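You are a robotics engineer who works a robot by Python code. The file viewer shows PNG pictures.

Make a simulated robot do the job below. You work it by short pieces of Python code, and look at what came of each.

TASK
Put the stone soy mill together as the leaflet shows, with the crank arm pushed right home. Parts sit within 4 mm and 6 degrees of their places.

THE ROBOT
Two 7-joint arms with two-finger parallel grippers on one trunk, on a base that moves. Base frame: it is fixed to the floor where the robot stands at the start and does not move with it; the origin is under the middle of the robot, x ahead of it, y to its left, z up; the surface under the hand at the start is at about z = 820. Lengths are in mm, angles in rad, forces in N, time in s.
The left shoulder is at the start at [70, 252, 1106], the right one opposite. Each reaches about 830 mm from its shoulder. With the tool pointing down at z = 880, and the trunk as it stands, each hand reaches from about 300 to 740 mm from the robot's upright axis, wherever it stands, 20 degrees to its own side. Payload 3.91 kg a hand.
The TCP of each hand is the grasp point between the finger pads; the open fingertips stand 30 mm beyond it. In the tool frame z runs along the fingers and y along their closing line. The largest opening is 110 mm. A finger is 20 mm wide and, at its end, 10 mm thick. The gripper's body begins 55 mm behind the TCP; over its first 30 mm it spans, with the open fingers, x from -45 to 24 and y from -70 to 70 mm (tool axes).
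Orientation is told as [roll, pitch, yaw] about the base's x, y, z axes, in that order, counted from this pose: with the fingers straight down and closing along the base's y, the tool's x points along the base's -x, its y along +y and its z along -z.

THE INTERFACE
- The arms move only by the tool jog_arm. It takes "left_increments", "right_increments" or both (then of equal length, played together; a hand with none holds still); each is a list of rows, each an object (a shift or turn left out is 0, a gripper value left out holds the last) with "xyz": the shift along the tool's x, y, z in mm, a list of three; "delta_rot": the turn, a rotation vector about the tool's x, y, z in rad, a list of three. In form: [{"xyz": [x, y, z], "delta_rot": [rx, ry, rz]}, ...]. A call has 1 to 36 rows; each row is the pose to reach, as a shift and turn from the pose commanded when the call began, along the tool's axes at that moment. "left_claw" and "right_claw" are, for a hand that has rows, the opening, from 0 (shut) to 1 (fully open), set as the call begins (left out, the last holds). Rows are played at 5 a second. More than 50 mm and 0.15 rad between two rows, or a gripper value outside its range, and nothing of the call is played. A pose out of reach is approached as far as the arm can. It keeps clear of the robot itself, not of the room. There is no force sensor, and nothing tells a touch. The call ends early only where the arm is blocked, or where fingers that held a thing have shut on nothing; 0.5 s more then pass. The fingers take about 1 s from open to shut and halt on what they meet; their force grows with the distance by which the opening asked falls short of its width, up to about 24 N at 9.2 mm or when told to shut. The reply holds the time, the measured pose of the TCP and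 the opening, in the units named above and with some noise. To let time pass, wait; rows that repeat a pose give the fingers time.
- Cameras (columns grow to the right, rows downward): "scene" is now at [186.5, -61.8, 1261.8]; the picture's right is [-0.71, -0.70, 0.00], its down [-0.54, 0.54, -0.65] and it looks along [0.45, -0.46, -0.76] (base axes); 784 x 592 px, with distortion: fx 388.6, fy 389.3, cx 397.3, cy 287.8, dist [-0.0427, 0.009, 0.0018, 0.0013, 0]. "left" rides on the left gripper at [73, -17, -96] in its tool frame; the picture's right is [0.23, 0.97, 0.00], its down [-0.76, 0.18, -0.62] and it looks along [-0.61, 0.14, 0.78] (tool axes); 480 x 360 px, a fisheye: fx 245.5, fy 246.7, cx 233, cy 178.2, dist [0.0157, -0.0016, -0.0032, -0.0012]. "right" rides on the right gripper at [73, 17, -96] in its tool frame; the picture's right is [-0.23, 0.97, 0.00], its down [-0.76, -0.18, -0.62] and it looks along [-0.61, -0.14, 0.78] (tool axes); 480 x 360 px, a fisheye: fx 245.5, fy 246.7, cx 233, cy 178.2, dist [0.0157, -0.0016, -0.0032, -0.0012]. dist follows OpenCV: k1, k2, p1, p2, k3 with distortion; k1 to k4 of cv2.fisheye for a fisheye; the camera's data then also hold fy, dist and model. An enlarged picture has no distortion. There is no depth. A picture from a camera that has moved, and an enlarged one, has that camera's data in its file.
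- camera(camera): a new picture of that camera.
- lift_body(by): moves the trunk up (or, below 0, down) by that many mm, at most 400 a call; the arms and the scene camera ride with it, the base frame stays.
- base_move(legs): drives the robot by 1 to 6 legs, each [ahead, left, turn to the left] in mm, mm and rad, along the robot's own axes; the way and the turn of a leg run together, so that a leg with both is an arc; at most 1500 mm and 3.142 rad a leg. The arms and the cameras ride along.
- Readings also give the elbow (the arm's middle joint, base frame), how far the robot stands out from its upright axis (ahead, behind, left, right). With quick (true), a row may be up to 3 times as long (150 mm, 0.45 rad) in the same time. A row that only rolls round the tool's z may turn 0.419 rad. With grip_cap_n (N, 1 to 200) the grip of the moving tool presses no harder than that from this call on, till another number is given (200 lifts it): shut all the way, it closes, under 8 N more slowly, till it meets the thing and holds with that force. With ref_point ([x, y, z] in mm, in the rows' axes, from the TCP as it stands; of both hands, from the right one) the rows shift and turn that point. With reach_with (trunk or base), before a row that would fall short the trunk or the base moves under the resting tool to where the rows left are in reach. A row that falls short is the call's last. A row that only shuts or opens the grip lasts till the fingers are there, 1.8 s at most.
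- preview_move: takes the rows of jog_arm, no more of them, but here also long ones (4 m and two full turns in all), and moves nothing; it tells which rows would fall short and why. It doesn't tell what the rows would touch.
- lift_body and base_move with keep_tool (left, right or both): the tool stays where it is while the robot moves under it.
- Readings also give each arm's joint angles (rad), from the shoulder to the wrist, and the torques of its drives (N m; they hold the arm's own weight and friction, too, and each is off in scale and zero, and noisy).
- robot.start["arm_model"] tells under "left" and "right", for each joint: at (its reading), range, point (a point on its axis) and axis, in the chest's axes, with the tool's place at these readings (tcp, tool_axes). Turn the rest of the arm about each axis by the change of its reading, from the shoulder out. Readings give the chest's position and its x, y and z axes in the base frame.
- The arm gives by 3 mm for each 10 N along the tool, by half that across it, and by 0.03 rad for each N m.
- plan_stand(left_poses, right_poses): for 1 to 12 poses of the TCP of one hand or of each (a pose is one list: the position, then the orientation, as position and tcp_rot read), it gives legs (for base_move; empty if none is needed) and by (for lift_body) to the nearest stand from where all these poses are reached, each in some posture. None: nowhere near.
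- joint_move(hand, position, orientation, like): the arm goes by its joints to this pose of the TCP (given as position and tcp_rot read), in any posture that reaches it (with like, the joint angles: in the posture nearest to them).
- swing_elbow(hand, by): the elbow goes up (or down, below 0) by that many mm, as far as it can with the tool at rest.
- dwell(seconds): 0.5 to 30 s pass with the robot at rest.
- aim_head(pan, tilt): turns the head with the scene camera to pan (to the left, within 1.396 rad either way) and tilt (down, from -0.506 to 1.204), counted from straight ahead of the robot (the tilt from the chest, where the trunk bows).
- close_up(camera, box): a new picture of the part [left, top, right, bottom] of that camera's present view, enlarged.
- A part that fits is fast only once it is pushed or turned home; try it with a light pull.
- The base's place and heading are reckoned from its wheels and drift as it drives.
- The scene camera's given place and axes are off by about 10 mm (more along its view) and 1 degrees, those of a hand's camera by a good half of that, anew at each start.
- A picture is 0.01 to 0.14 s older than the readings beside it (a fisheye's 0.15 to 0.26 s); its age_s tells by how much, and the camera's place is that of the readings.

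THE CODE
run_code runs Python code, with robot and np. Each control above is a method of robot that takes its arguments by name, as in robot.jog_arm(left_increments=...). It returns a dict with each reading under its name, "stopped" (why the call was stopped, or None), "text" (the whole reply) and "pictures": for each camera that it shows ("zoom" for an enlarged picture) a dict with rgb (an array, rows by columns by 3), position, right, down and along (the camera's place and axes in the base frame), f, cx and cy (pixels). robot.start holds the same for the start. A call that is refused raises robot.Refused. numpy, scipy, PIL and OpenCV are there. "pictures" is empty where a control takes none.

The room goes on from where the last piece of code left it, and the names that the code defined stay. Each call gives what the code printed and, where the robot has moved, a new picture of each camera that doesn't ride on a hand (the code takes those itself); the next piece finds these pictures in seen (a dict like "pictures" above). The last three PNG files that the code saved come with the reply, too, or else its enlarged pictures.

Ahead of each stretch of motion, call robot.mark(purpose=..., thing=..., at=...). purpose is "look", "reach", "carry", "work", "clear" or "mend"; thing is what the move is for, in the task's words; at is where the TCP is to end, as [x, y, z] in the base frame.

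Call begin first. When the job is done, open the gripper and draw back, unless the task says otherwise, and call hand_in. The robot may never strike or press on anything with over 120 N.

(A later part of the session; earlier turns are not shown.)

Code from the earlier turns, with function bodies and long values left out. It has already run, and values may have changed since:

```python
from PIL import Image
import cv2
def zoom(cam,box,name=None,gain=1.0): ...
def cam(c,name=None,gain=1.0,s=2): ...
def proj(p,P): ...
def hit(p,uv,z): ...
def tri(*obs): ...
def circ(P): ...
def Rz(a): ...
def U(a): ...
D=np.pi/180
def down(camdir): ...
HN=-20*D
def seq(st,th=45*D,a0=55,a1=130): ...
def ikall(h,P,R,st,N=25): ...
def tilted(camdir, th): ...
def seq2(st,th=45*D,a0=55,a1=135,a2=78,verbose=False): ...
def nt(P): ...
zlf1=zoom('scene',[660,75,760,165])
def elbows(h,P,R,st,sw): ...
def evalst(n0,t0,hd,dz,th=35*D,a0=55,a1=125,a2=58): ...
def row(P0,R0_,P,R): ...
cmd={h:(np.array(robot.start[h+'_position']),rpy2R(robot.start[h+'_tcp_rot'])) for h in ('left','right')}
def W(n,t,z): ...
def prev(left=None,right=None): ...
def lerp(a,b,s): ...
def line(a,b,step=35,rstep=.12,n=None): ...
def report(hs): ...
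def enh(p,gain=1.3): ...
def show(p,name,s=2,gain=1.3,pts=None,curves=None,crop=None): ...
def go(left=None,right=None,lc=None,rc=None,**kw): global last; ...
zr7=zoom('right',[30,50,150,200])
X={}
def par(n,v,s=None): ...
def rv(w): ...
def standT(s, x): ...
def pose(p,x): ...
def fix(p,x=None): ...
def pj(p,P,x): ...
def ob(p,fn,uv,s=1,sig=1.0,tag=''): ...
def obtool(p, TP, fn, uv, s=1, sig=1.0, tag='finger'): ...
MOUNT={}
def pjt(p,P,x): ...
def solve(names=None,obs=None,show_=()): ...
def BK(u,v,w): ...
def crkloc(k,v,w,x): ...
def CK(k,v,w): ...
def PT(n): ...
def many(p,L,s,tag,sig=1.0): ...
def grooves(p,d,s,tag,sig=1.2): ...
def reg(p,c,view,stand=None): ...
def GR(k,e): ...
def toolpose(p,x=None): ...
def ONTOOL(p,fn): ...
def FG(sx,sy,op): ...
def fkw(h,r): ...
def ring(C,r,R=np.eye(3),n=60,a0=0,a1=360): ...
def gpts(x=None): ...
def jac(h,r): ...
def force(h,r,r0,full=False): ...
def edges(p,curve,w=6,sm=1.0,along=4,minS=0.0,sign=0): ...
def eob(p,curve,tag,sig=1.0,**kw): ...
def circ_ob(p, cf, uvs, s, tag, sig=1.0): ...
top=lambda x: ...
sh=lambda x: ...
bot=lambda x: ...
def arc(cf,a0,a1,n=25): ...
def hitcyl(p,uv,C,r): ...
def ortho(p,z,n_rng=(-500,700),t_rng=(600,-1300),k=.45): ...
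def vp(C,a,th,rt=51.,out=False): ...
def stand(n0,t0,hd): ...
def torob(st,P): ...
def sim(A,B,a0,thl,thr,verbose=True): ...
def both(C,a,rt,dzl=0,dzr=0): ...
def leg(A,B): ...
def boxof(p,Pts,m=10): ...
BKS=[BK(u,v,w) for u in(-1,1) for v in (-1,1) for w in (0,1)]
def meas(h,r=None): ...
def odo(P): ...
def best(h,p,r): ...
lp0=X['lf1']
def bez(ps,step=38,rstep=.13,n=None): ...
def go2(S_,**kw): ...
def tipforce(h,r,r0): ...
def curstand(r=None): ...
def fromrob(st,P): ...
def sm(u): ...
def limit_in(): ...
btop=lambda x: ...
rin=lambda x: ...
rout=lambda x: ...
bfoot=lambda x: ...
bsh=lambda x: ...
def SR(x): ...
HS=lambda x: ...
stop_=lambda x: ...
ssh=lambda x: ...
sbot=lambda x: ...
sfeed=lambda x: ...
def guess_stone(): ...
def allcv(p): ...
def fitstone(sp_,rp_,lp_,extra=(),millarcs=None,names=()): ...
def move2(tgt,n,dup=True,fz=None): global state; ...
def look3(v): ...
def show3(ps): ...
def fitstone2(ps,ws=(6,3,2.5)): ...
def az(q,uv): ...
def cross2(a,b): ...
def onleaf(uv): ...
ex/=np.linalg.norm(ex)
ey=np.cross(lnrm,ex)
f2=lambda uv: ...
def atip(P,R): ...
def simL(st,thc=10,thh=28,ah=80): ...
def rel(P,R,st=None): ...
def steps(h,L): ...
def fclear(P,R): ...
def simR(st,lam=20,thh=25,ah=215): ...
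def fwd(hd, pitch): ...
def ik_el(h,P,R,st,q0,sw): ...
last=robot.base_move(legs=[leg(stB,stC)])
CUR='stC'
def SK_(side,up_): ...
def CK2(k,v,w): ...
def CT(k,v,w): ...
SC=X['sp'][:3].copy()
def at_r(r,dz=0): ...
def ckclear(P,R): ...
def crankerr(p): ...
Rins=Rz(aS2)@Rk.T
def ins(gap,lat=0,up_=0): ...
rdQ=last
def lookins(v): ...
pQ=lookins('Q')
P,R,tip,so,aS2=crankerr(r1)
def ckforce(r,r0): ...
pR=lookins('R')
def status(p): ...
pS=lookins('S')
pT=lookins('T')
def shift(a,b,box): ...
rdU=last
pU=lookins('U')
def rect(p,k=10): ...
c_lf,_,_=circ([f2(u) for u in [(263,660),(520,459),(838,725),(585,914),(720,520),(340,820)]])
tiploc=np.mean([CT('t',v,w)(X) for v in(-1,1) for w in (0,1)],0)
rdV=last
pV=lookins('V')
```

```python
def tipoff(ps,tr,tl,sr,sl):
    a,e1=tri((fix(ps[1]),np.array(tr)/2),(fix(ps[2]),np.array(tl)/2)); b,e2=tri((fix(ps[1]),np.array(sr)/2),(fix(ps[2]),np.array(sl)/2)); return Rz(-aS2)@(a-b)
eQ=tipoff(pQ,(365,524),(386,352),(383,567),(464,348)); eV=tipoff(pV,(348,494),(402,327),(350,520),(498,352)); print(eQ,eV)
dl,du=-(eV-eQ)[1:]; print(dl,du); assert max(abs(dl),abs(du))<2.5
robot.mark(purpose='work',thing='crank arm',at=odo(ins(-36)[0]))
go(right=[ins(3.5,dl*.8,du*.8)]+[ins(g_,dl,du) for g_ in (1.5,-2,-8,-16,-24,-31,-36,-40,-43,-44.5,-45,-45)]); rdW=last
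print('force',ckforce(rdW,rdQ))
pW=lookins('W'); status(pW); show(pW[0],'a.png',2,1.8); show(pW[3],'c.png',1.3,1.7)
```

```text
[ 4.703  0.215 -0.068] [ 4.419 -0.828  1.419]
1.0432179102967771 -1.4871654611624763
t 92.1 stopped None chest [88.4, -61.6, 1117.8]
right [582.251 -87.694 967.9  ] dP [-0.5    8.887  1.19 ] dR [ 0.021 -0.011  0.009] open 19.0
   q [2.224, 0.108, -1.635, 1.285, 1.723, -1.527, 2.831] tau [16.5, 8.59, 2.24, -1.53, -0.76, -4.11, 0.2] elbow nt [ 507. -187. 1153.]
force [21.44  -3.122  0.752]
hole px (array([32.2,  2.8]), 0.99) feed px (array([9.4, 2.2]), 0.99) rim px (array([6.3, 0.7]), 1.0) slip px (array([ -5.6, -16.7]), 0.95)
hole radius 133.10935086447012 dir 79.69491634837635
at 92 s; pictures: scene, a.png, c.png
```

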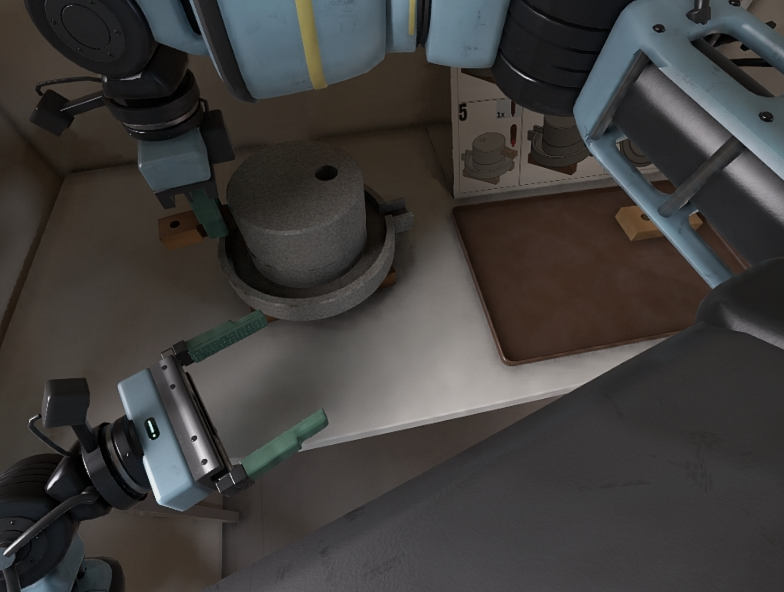

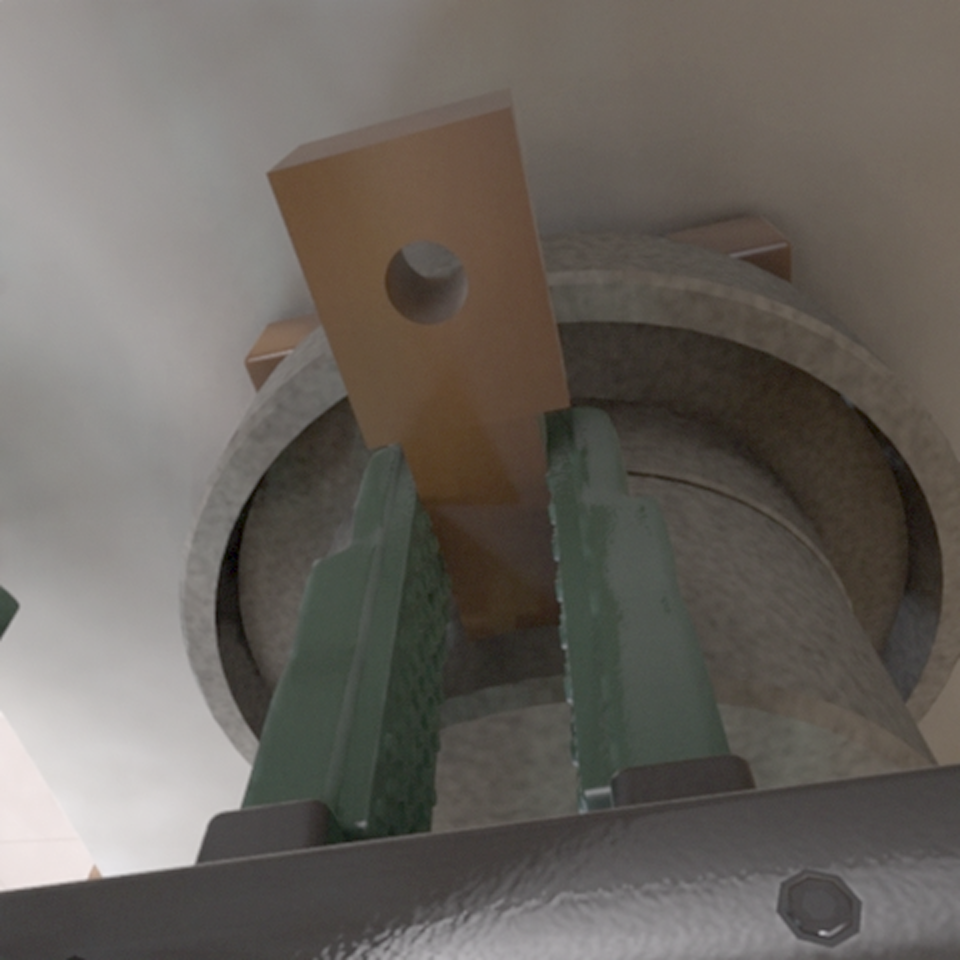

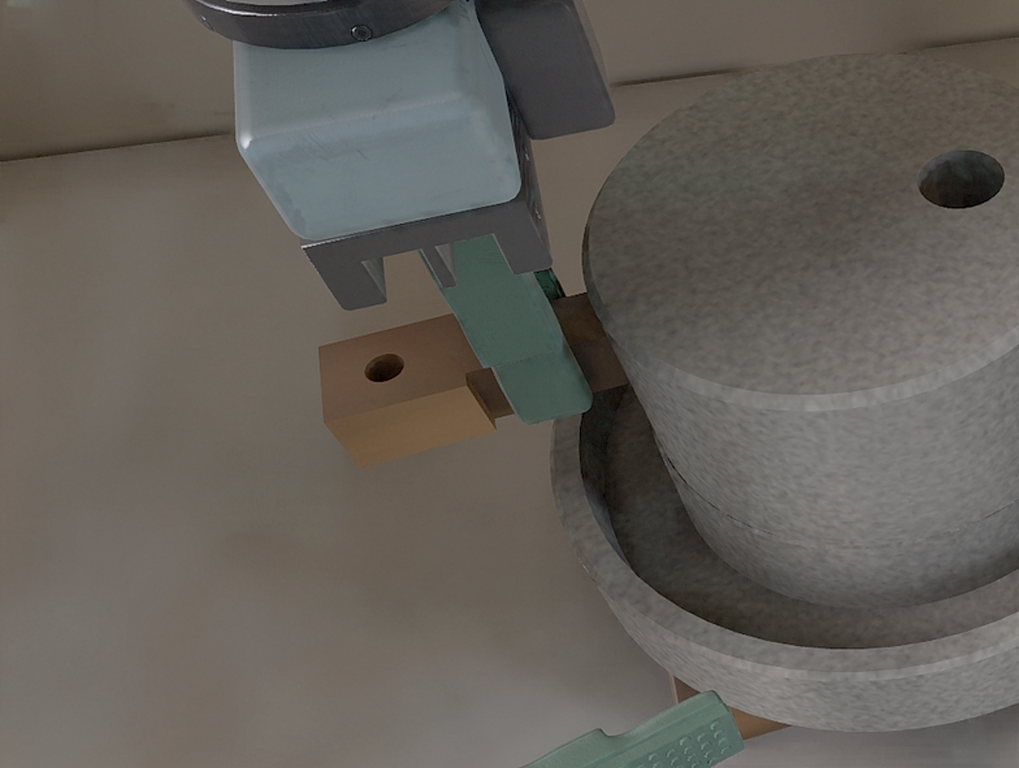

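```python
go(right=[ins(g_,dl,du*.7) for g_ in (-42,-38.5,-35.5,-33.5,-32.8,-32.7)]); rdX=last
print('force',ckforce(rdX,rdQ))
pX=lookins('X'); status(pX); show(pX[0],'a.png',2,1.8); show(pX[3],'c.png',1.3,1.7)
```

```text
t 93.4 stopped None chest [86.5, -64.4, 1119.6]
right [584.061 -86.814 966.4  ] dP [-0.969 -2.32  -0.756] dR [-0.    -0.001 -0.004] open 19.0
   q [2.22, 0.079, -1.639, 1.243, 1.724, -1.552, 2.829] tau [18.2, -1.79, 8.09, -1.19, -0.34, 1.07, 0.03] elbow nt [ 506. -177. 1158.]
force [-5.485  2.656 -0.748]
hole px (array([25.1,  6.1]), 1.0) feed px (array([2.1, 3.3]), 0.99) rim px (array([0.2, 2.6]), 1.0) slip px (array([ -5.7, -16.9]), 0.92)
hole radius 132.84408291656428 dir 80.08361505141218
at 93 s; pictures: scene, a.png, c.png
```

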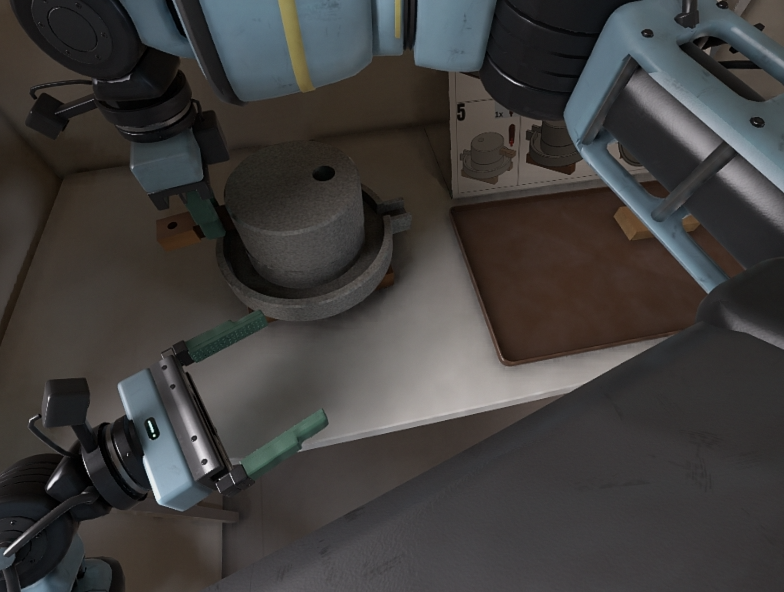

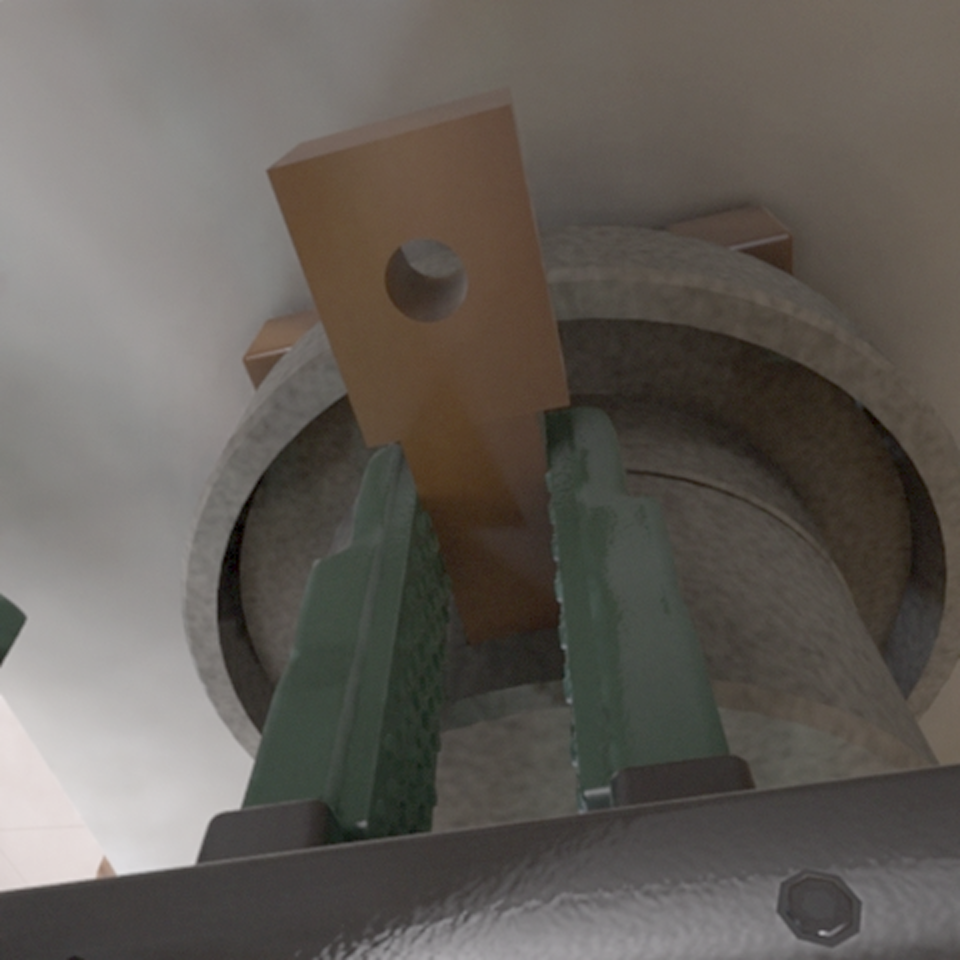

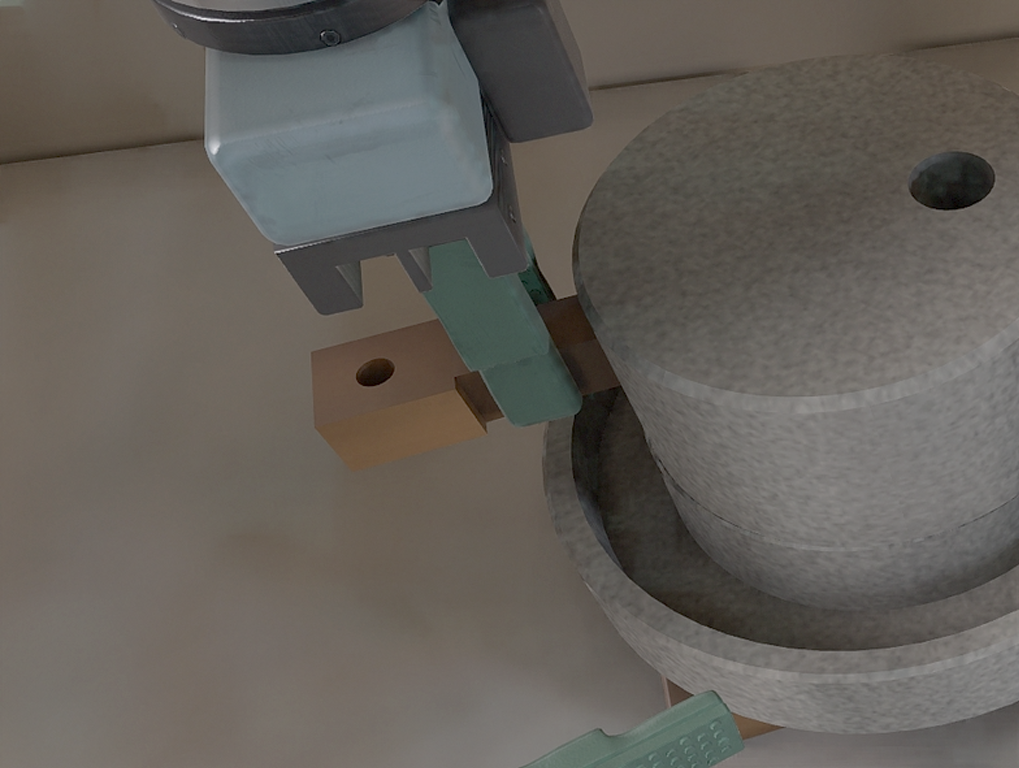

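```python
go(right=[ins(g_,dl*.7,du*.7) for g_ in (-31.3,-30.3,-30.2)]); rdY=last
print('force',ckforce(rdY,rdQ))
pY=lookins('Y'); status(pY); show(pY[0],'a.png',2,1.8); show(pY[3],'c.png',1.3,1.7)
```

```text
t 94.2 stopped None chest [86.3, -64.8, 1119.6]
right [583.561 -86.808 967.4  ] dP [-2.239 -4.713  0.244] dR [-0.004  0.003 -0.004] open 19.0
   q [2.22, 0.072, -1.639, 1.232, 1.724, -1.557, 2.829] tau [19.84, -3.28, 9.15, -1.13, -0.23, 1.76, -0.02] elbow nt [ 502. -174. 1156.]
force [-9.062  3.26  -2.823]
hole px (array([22.8,  5.3]), 0.99) feed px (array([0.9, 3.4]), 0.99) rim px (array([-0.3,  3.3]), 1.0) slip px (array([ -5.3, -16.7]), 0.92)
hole radius 133.15443900742963 dir 79.88211048580779
at 94 s; pictures: scene, a.png, c.png
```

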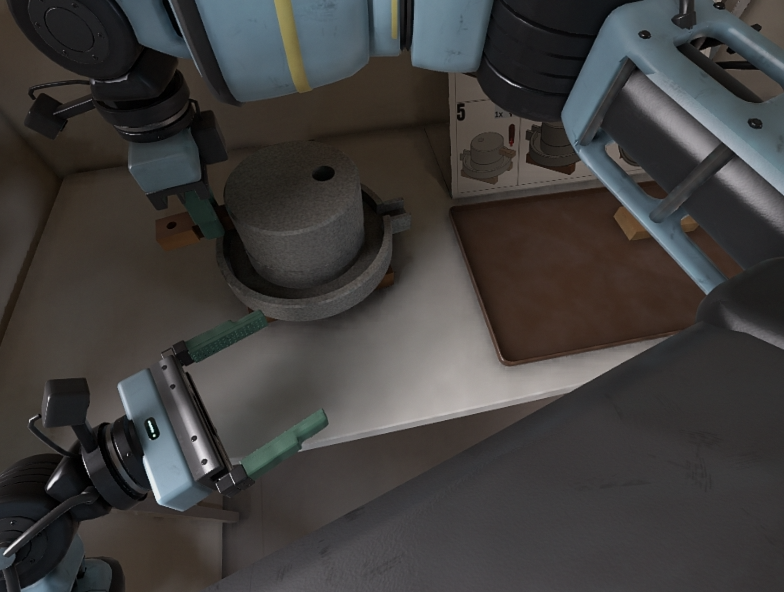

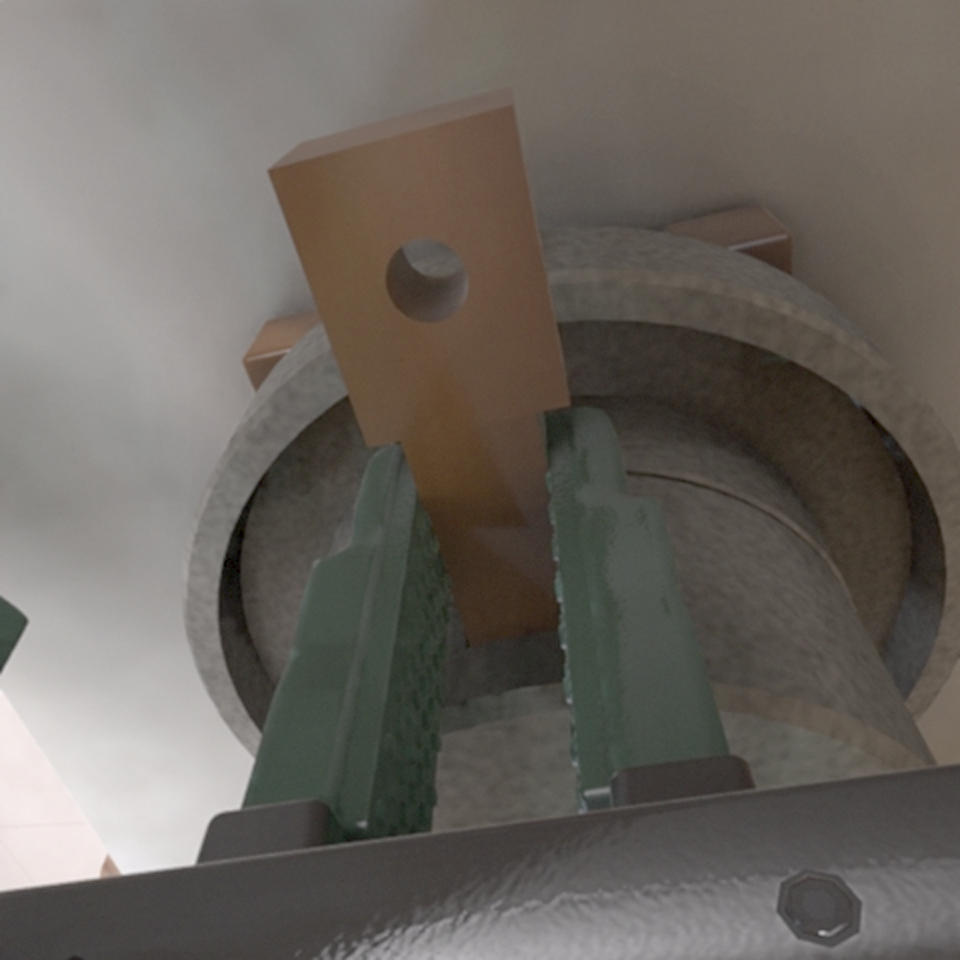

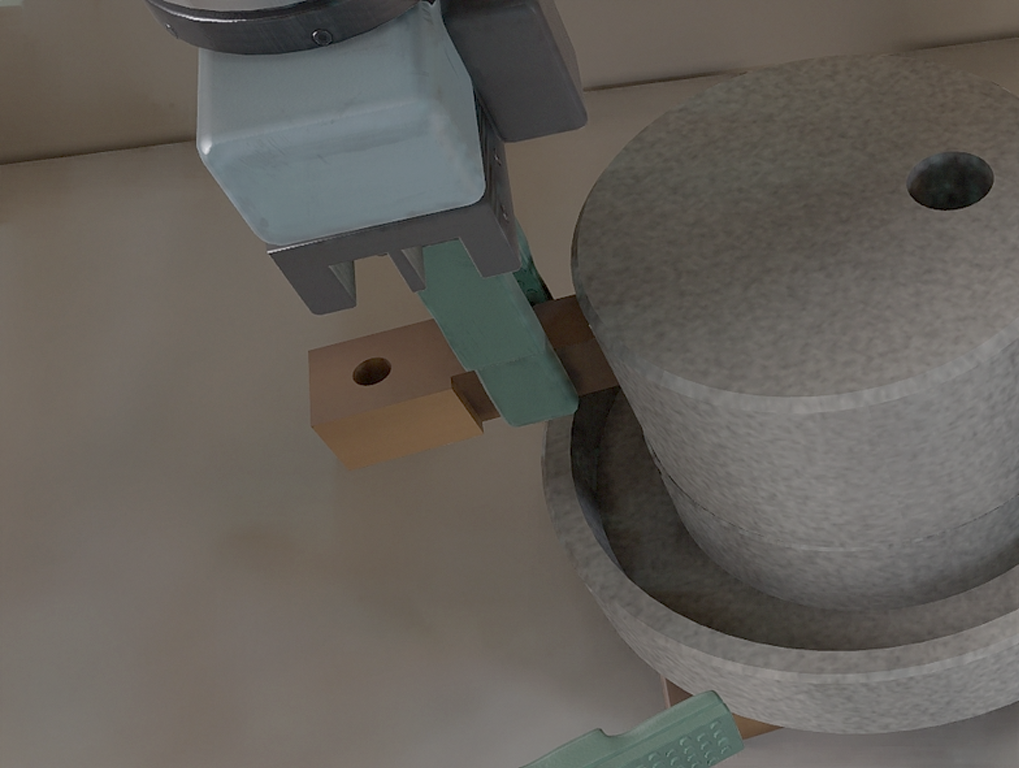

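```python
robot.mark(purpose='clear',thing='crank arm',at=odo(ins(-35.5)[0]+[0,0,70]))
go(right=[ins(g_,dl*.7,du*.7) for g_ in (-33.5,-35.6)])
go(right=[cmd['right']],rc=0.48); rdZ=last
pZ=lookins('Z'); status(pZ)
Rh=tilted(HN+137*D,22*D)
def hpose(top_,R=None): R=Rh if R is None else R; return np.array(top_)-[0,0,22]-14*R[:,2],R
Gh=hpose(X['hnd']); hvh=(Gh[0]-42*Rh[:,2]+[0,0,12],Rh)
g=cmd['right']
Rp=bez([g,(g[0]+U(aS2)*8+[0,0,70],g[1]),(g[0]+U(aS2)*8+[0,0,135],lerp(g,hvh,.3)[1]),(W(540,-60,1085),Rh),(W(530,-420,1060),Rh),hvh],step=44)
def fcl(P,R):
    Q=P+np.array([[x,y,30] for x in(-10,10) for y in(-37,-26,26,37)])@R.T; r_=np.linalg.norm(Q[:,:2]-SC[:2],axis=1)-75; h_=Q[:,2]-971
    return round(float(np.hypot(np.maximum(r_,0),np.maximum(h_,0)).min()))
HM=np.r_[(SC+U(aS2)*134.5)[:2],so[2]+9.9]
print(len(Rp),steps('right',Rp),[fcl(*p) for p in Rp])
t_=prev(right=Rp+[Gh,hpose(X['hnd']+[0,0,50]),hpose(W(560,-100,1110)),hpose(HM+[0,0,140]),hpose(HM+[0,0,75])]); print(t_)
assert t_.startswith('every') and min(fcl(*p) for p in Rp)>=10
robot.mark(purpose='reach',thing='handle',at=odo(Gh[0]))
go(right=Rp); rd_a=last
ra1=reg(zoom('right',[110,20,350,260]),'right','Ra',CUR); sa3=reg(zoom('scene',[600,110,760,260]),'scene','Sa',CUR); sa4=reg(zoom('scene',[140,130,425,335]),'scene','Sa',CUR)
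show(ra1,'a.png',pts=pj(ra1,[f(X) for f in BKS]+[X['hnd']],X)); show(sa3,'b.png',1,pts=pj(sa3,[f(X) for f in BKS]+[X['hnd']],X)); show(sa4,'c.png',1.6,1.7)
```

```text
t 95.0 stopped None chest [87.5, -63.2, 1120.1]
right [583.361 -86.806 967.7  ] dP [-1.439  0.596  0.544] dR [ 0.002 -0.004 -0.001] open 19.0
   q [2.22, 0.08, -1.635, 1.246, 1.721, -1.55, 2.829] tau [19.07, 1.16, 6.96, -1.35, -0.5, -0.12, 0.07] elbow nt [ 504. -178. 1156.]
t 95.8 stopped None chest [87.4, -63.2, 1120.1]
right [586.052 -87.636 967.6  ] dP [ 1.252 -0.234  0.444] dR [ 0.002 -0.004 -0.001] open 53.1
   q [2.22, 0.08, -1.635, 1.243, 1.721, -1.552, 2.826] tau [18.98, -0.08, 6.89, -0.74, -0.19, 0.04, 0.11] elbow nt [ 508. -177. 1153.]
hole px (array([24. ,  4.3]), 0.99) feed px (array([3.6, 3.1]), 0.99) rim px (array([ 5.7, 11.9]), 0.95) slip px (array([ -9.9, -18.8]), 0.93)
hole radius 133.72860542483232 dir 79.6951044104106
24 (np.float64(41.3), 0.111) [13, 14, 20, 44, 58, 65, 69, 70, 77, 99, 131, 166, 203, 241, 279, 317, 350, 377, 398, 413, 423, 430, 433, 433]
right hand would fall short: row 28, 29 (row 28: the arm would meet the robot's body; short by 23.0 mm and 0.0 rad; another posture of the arm reaches the last pose; with reach_with the robot looks for a place from which the rows are in reach)
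Traceback (most recent call last):
  File "code94", line 17, in <module>
    assert t_.startswith('every') and min(fcl(*p) for p in Rp)>=10
           ^^^^^^^^^^^^^^^^^^^^^^^^^^^^^^^^^^^^^^^^^^^^^^^^^^^^^^^
AssertionError
at 96 s; pictures: scene, 281_zoom.png, 282_zoom.png, 283_zoom.png
```

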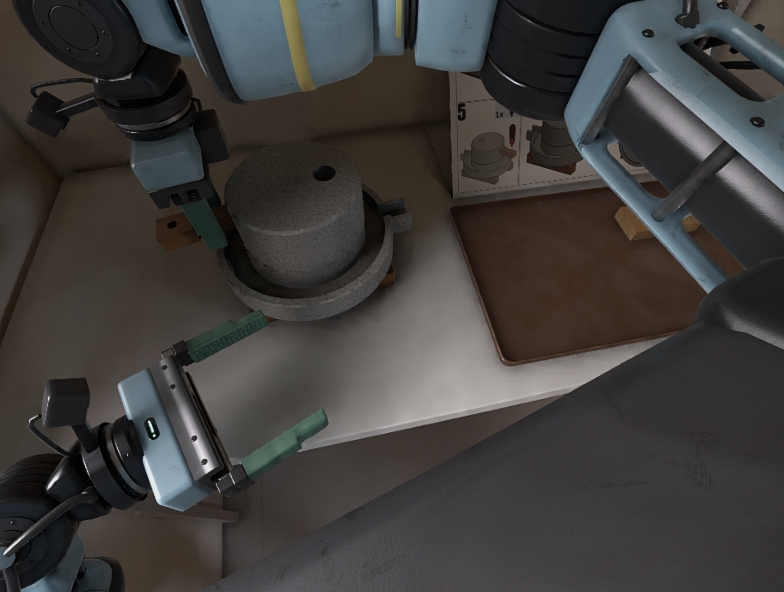

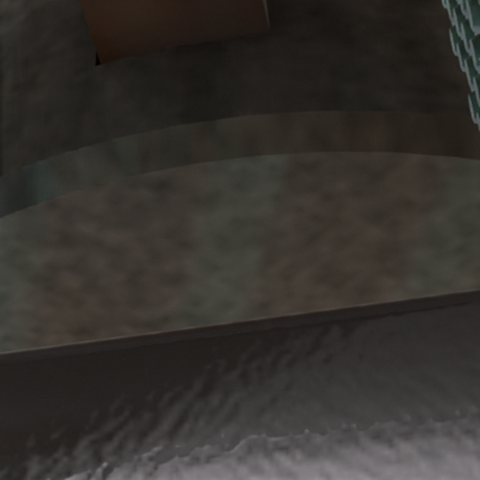

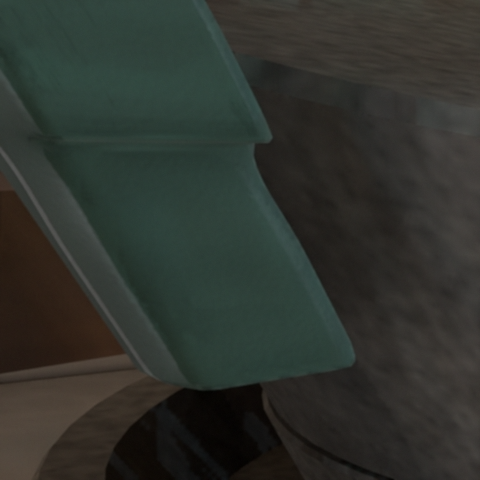

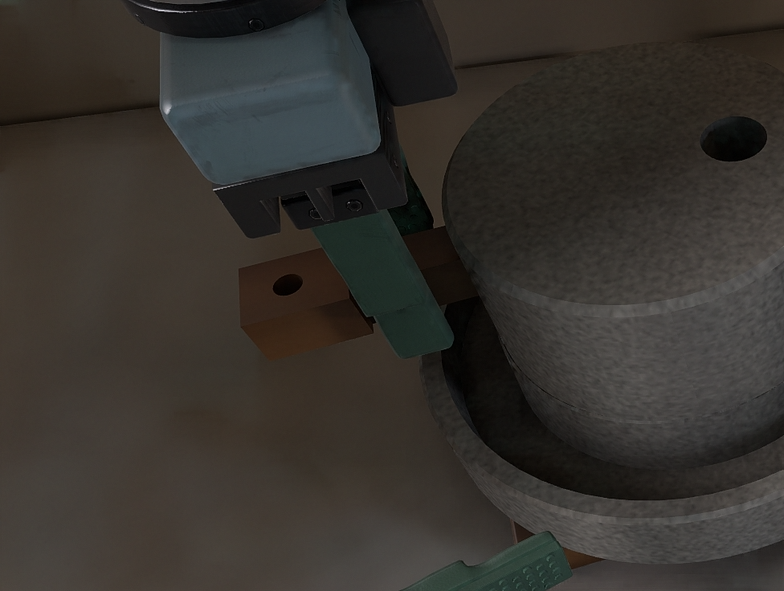

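```python
def plan_h(ad,ln):
    global Rh,Gh,hvh
    Rh=tilted(HN+ad*D,ln*D); Gh=hpose(X['hnd']); hvh=(Gh[0]-42*Rh[:,2]+[0,0,12],Rh); g=cmd['right']
    Rp=bez([g,(g[0]+U(aS2)*8+[0,0,70],g[1]),(g[0]+U(aS2)*8+[0,0,125],lerp(g,hvh,.15)[1]),(W(550,-60,1085),lerp(g,hvh,.7)[1]),(W(540,-420,1060),Rh),hvh],step=44)
    return Rp,prev(right=Rp+[Gh,hpose(X['hnd']+[0,0,50]),hpose(W(560,-100,1110)),hpose(HM+[0,0,135]),hpose(HM+[0,0,75])])
for ad,ln in [(137,12),(155,20),(175,20),(200,22),(230,22)]: print(ad,ln,plan_h(ad,ln)[1][:150])
```

```text
137 12 every row is in reach
155 20 every row is in reach
175 20 every row is in reach
200 22 every row is in reach
230 22 every row is in reach
at 96 s; pictures: scene
```

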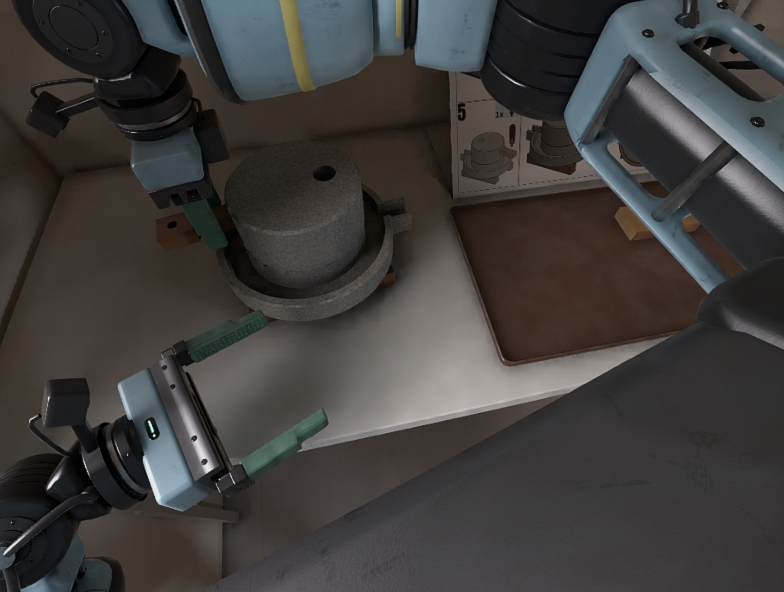

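```python
import inspect
Rp,t_=plan_h(160,20)
print(t_)
print(len(Rp),steps('right',Rp))
for p in Rp: print(np.round(p[0]),np.round(p[1][:,2],2),np.round(p[1][:,0],2), fcl(*p))
print(Gh,hvh)
```

```text
every row is in reach
24 (np.float64(41.5), 0.12)
[585. -86. 976.] [ 0.01  0.01 -1.  ] [0.19 0.98 0.01] 13
[585. -86. 994.] [ 0.01  0.01 -1.  ] [0.18 0.98 0.01] 14
[ 582.  -90. 1019.] [ 0.01 -0.01 -1.  ] [ 0.14  0.99 -0.01] 20
[ 572. -110. 1044.] [ 0.02 -0.04 -1.  ] [ 0.04  1.   -0.04] 42
[ 555. -143. 1059.] [ 0.04 -0.07 -1.  ] [-0.07  0.99 -0.07] 55
[ 538. -180. 1065.] [ 0.06 -0.1  -0.99] [-0.17  0.98 -0.11] 62
[ 520. -218. 1068.] [ 0.09 -0.12 -0.99] [-0.26  0.96 -0.14] 65
[ 503. -256. 1069.] [ 0.11 -0.14 -0.98] [-0.33  0.93 -0.17] 68
[ 487. -294. 1068.] [ 0.13 -0.16 -0.98] [-0.4  0.9 -0.2] 74
[ 470. -332. 1065.] [ 0.15 -0.17 -0.97] [-0.46  0.86 -0.22] 96
[ 454. -370. 1061.] [ 0.16 -0.19 -0.97] [-0.51  0.83 -0.24] 127
[ 438. -408. 1057.] [ 0.18 -0.19 -0.96] [-0.55  0.79 -0.26] 163
[ 423. -446. 1051.] [ 0.2  -0.2  -0.96] [-0.59  0.76 -0.28] 200
[ 408. -484. 1044.] [ 0.21 -0.21 -0.95] [-0.63  0.72 -0.3 ] 238
[ 393. -522. 1035.] [ 0.23 -0.21 -0.95] [-0.65  0.69 -0.31] 276
[ 380. -559. 1026.] [ 0.24 -0.21 -0.95] [-0.68  0.66 -0.32] 314
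[ 368. -591. 1015.] [ 0.25 -0.22 -0.94] [-0.7   0.64 -0.33] 347
[ 359. -617. 1005.] [ 0.25 -0.22 -0.94] [-0.71  0.62 -0.34] 375
[ 353. -638.  996.] [ 0.26 -0.22 -0.94] [-0.71  0.61 -0.34] 396
[ 348. -653.  987.] [ 0.26 -0.22 -0.94] [-0.72  0.61 -0.34] 412
[ 345. -663.  980.] [ 0.26 -0.22 -0.94] [-0.72  0.61 -0.34] 423
[ 343. -670.  975.] [ 0.26 -0.22 -0.94] [-0.72  0.6  -0.34] 429
[ 343. -673.  972.] [ 0.26 -0.22 -0.94] [-0.72  0.6  -0.34] 432
[ 343. -674.  971.] [ 0.26 -0.22 -0.94] [-0.72  0.6  -0.34] 433
(array([ 353.59 , -682.894,  919.949]), array([[-0.72 ,  0.643,  0.262],
       [ 0.604,  0.766, -0.22 ],
       [-0.342,  0.   , -0.94 ]])) (array([ 342.586, -673.66 ,  971.416]), array([[-0.72 ,  0.643,  0.262],
       [ 0.604,  0.766, -0.22 ],
       [-0.342,  0.   , -0.94 ]]))
at 96 s; pictures: scene
```

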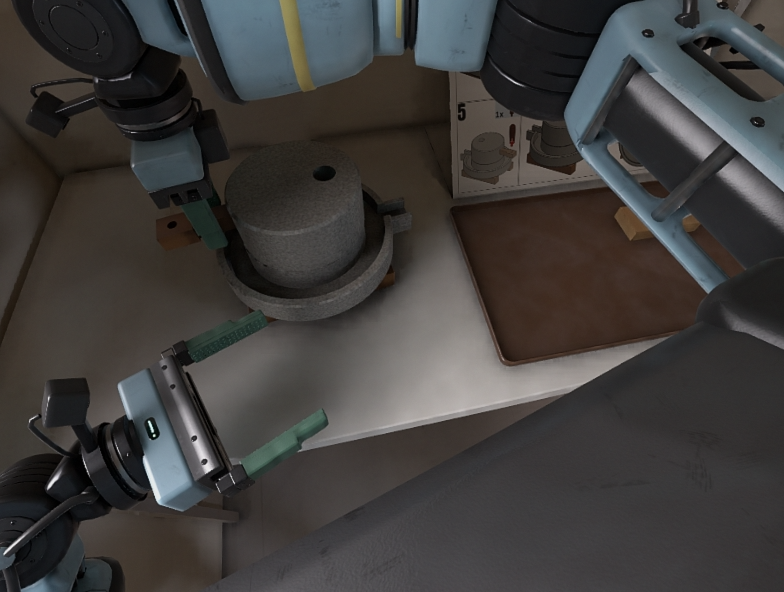

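```python
robot.mark(purpose='reach',thing='handle',at=odo(Gh[0]))
go(right=Rp)
hz1=reg(zoom('right',[110,20,350,260]),'right','hh1',CUR)
hz2=reg(zoom('scene',[600,90,760,260]),'scene','hh1s',CUR)
hz3=reg(cam('right'),'right','hh1',CUR)
def hcurves(p,top=None):
    top=X['hnd'] if top is None else top
    a=np.linspace(0,2*np.pi,40)
    cs=[]
    for dz,r in ((-20,14),(-84.5,11.5)):
        cs.append(np.array([pj(p,top+[r*np.cos(t),r*np.sin(t),dz],X) for t in a]))
    return cs
for p,n,s in ((hz1,'a.png',1),(hz2,'b.png',1),(hz3,'c.png',2)):
    print(p['rgb'].shape)
    show(p,n,s,1.5,pts=[pj(p,X['hnd'],X)],curves=hcurves(p))
```

```text
t 101.0 stopped None chest [87.2, -64.4, 1118.3]
right [ 338.106 -672.947  971.2  ] dP [-4.48   0.714 -0.216] dR [ 0.    -0.003 -0.005] open 53.1
   q [2.368, 1.859, -1.66, 2.065, 1.337, -1.529, 0.801] tau [2.02, -5.28, 7.4, 0.19, -0.48, 0.36, 0.07] elbow nt [ 214. -599. 1086.]
(480, 480, 3)
Traceback (most recent call last):
  File "code97", line 15, in <module>
    show(p,n,s,1.5,pts=[pj(p,X['hnd'],X)],curves=hcurves(p))
    ~~~~^^^^^^^^^^^^^^^^^^^^^^^^^^^^^^^^^^^^^^^^^^^^^^^^^^^^
  File "code19", line 8, in show
    if np.all(np.abs(u)<1e4): cv2.circle(im,(int(round(u[0])),int(round(u[1]))),1,(0,255,255),-1)
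                                                 ~~~~~^^^^^^
TypeError: type numpy.ndarray doesn't define __round__ method
at 101 s; pictures: scene, 295_zoom.png, 296_zoom.png
```

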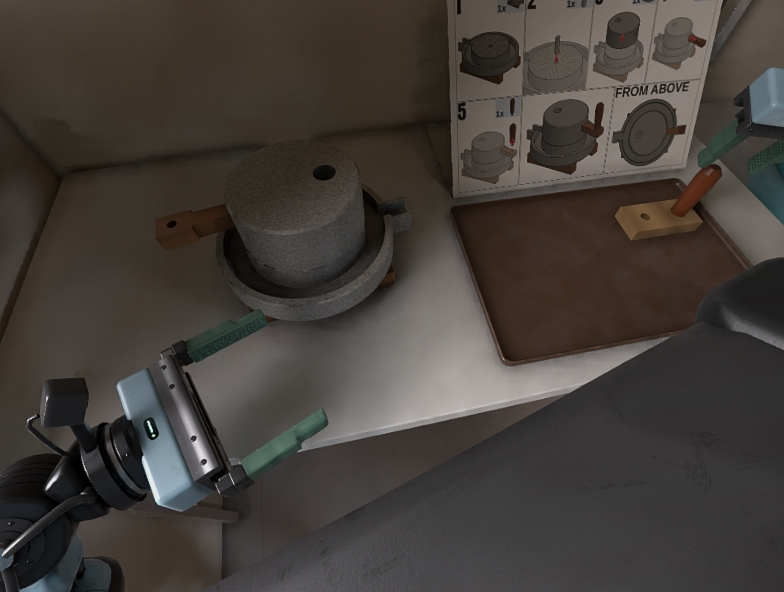

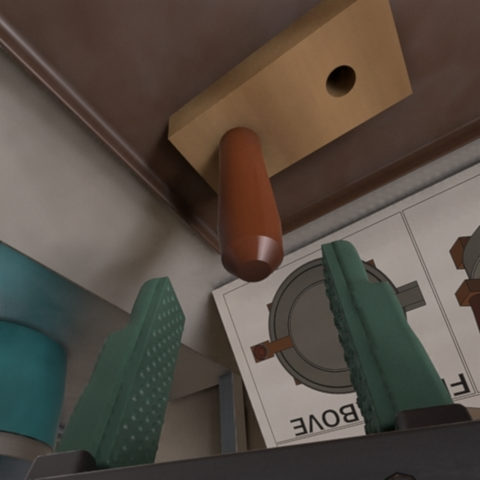

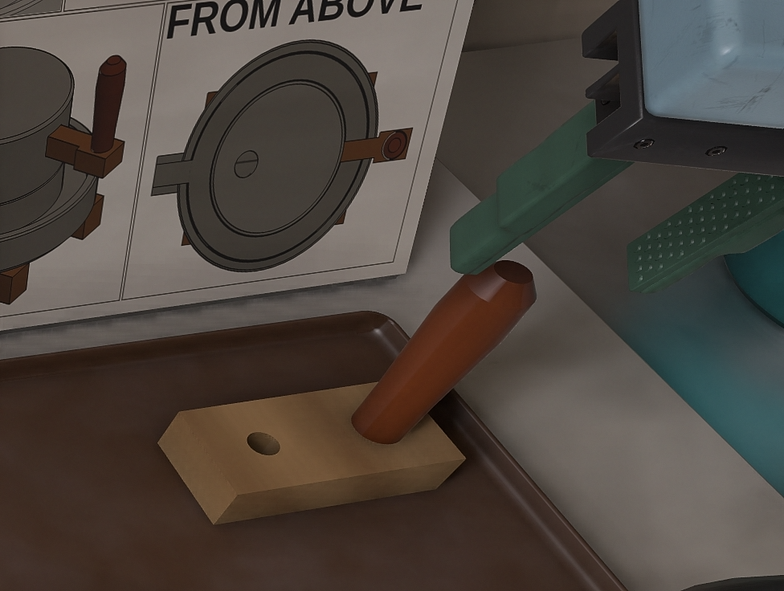

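```python
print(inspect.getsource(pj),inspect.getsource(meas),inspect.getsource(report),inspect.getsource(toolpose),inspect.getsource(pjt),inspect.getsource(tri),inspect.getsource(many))
def hcurves(p,top=None):
    top=X['hnd'] if top is None else top
    a=np.linspace(0,2*np.pi,40)
    cs=[]
    for dz,r in ((0,8),(-10,14),(-84.5,11.5)):
        cs.append(pj(p,np.array([top+[r*np.cos(t),r*np.sin(t),dz] for t in a]),X))
    return cs
for p,n,s in ((hz1,'a.png',2),(hz2,'b.png',1.5)):
    show(p,n,s,1.5,pts=pj(p,X['hnd'],X),curves=hcurves(p))
print(toolpose(hz1)[0],toolpose(hz3)[0],cmd['right'][0])
print(robot.start['arm_model']['right'])
```

```text
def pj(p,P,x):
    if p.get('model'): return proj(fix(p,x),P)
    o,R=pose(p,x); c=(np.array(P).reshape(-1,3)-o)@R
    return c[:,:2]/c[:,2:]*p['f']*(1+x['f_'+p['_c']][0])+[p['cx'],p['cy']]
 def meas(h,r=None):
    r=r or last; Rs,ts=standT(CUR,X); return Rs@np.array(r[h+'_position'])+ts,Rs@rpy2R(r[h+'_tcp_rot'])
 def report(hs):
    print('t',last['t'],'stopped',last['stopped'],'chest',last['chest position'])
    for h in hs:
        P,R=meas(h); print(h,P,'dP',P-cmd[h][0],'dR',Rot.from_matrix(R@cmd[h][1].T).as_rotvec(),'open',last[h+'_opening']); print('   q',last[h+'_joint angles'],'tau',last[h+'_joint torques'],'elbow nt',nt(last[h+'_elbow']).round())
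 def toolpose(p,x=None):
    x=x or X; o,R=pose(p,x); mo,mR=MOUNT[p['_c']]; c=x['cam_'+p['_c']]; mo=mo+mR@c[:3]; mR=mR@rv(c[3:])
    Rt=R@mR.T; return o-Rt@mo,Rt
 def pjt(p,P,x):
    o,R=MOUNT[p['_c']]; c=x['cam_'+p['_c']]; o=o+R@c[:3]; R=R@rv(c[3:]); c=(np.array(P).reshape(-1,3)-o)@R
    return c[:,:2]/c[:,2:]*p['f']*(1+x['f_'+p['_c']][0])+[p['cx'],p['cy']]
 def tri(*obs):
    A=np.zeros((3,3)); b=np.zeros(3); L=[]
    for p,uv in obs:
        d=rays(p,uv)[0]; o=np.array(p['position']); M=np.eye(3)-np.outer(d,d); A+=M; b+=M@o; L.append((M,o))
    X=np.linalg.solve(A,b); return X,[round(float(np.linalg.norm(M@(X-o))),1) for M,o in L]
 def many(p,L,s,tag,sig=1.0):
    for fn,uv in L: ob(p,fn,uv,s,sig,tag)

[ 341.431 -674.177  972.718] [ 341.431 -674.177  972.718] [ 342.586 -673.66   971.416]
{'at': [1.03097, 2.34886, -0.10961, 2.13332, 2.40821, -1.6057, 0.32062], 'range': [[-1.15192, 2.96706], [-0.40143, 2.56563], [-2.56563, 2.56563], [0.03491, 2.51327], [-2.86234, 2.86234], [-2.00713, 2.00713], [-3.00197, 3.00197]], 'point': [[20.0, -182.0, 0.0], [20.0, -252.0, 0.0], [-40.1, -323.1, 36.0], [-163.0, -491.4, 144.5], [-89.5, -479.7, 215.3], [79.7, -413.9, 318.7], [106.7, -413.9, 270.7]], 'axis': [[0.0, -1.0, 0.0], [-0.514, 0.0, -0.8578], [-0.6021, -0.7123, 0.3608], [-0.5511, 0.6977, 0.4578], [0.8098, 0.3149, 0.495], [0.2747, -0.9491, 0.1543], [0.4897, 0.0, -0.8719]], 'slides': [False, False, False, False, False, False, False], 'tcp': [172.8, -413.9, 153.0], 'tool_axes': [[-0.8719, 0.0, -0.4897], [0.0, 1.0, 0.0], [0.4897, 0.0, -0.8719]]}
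at 101 s; pictures: a.png, b.png
```

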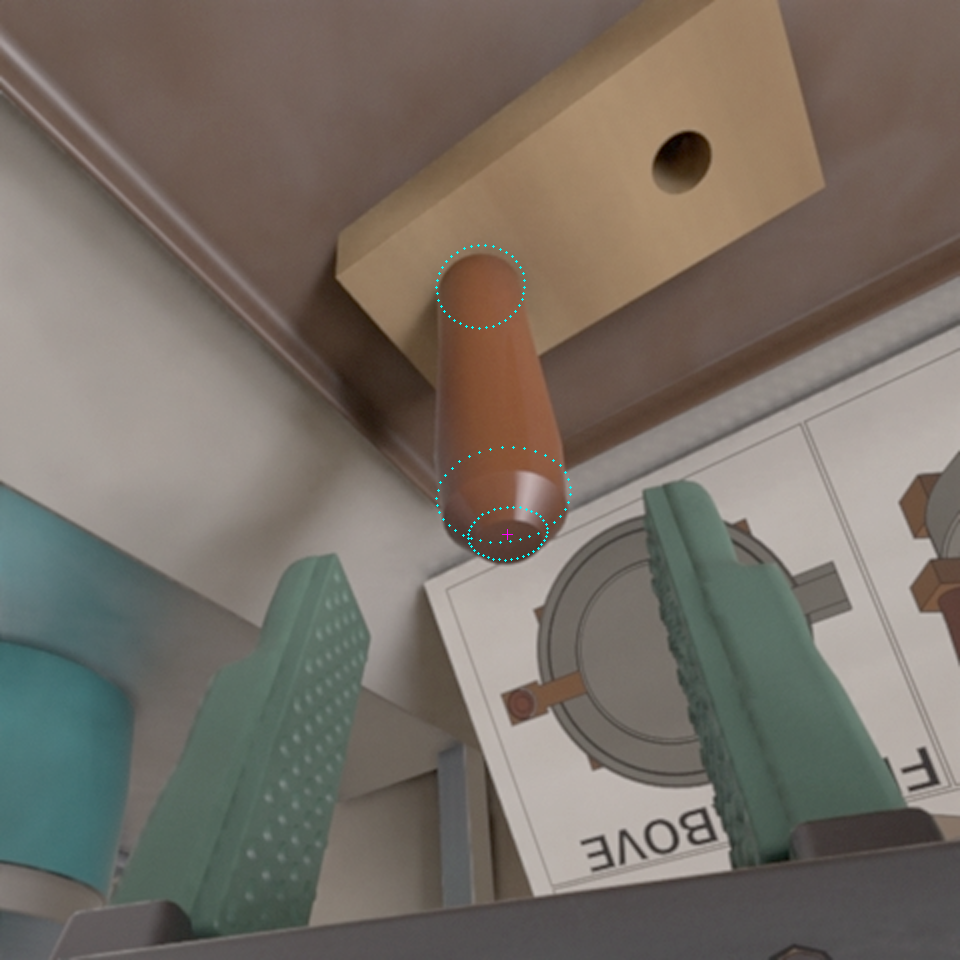

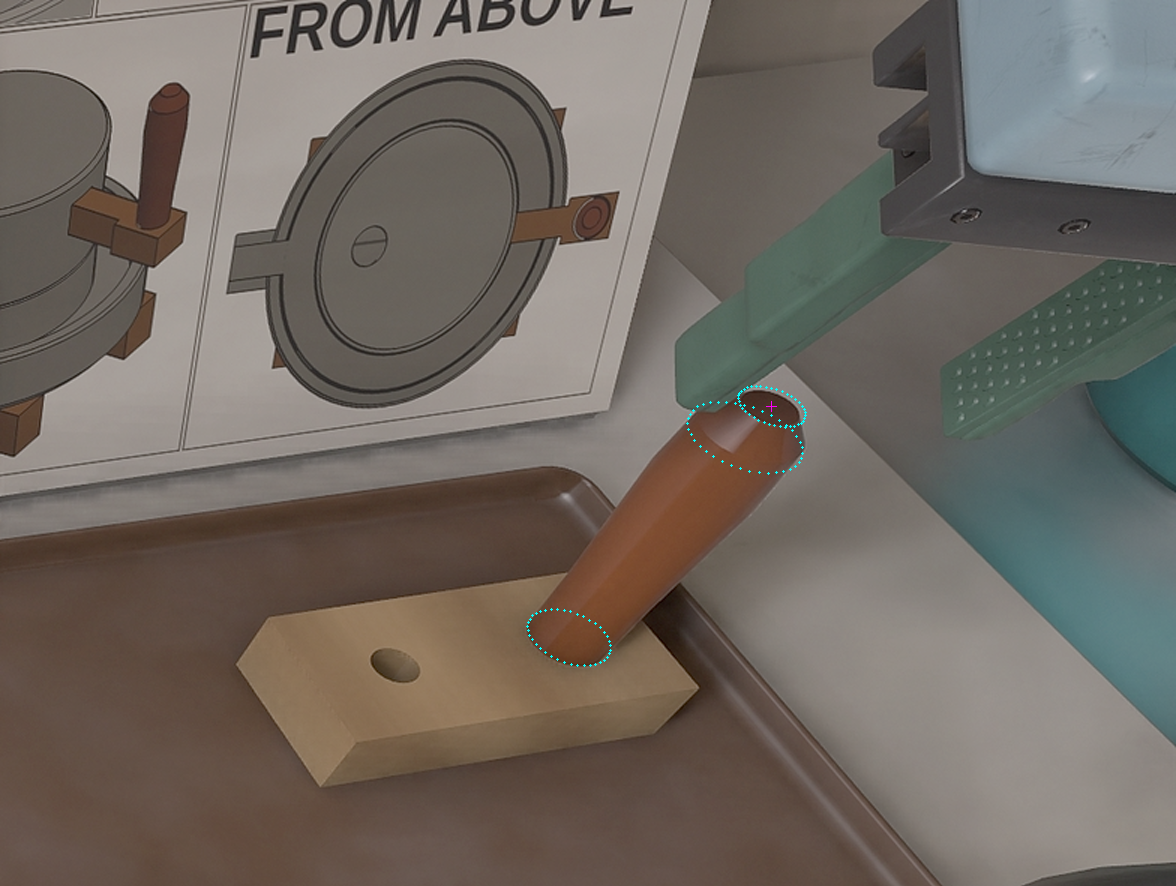

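```python
q1=fix(hz1); q2=fix(hz2)
u=lambda uv,s:(np.array(uv)+.5)/s-.5
print(tri((q1,u((507,541),2)),(q2,u((771,409),1.5))), X['hnd'])
print(hit(q1,u((507,541),2),928.8), hit(q2,u((771,409),1.5),928.8))
print(hit(q1,u((482,293),2),844.3), hit(q2,u((571,637),1.5),844.3))
for dz in (6,20,25,30,35): print(dz,(pj(hz2,X['hnd']-[0,0,dz],X)+.5)*1.5-.5)
hz4=reg(zoom('scene',[660,155,735,230]),'scene','hh1s',CUR)
show(hz4,'a.png',1.5,1.7,pts=pj(hz4,np.array([X['hnd']-[0,0,dz] for dz in range(0,90,10)]),X))
r_=robot.camera(camera='right'); print({k:r_[k] for k in r_ if k.startswith('right')})
```

```text
(array([ 357.631, -687.133,  928.354]), [1.0, 1.0]) [ 357.258 -685.972  928.793]
[ 358.454 -687.657  928.8  ] [ 356.575 -684.826  928.8  ]
[ 358.388 -686.804  844.3  ] [ 356.857 -686.45   844.3  ]
6 [[755.066 424.524]]
20 [[718.399 466.304]]
25 [[705.701 480.773]]
30 [[693.204 495.013]]
35 [[680.903 509.029]]
{}
at 101 s; pictures: a.png
```

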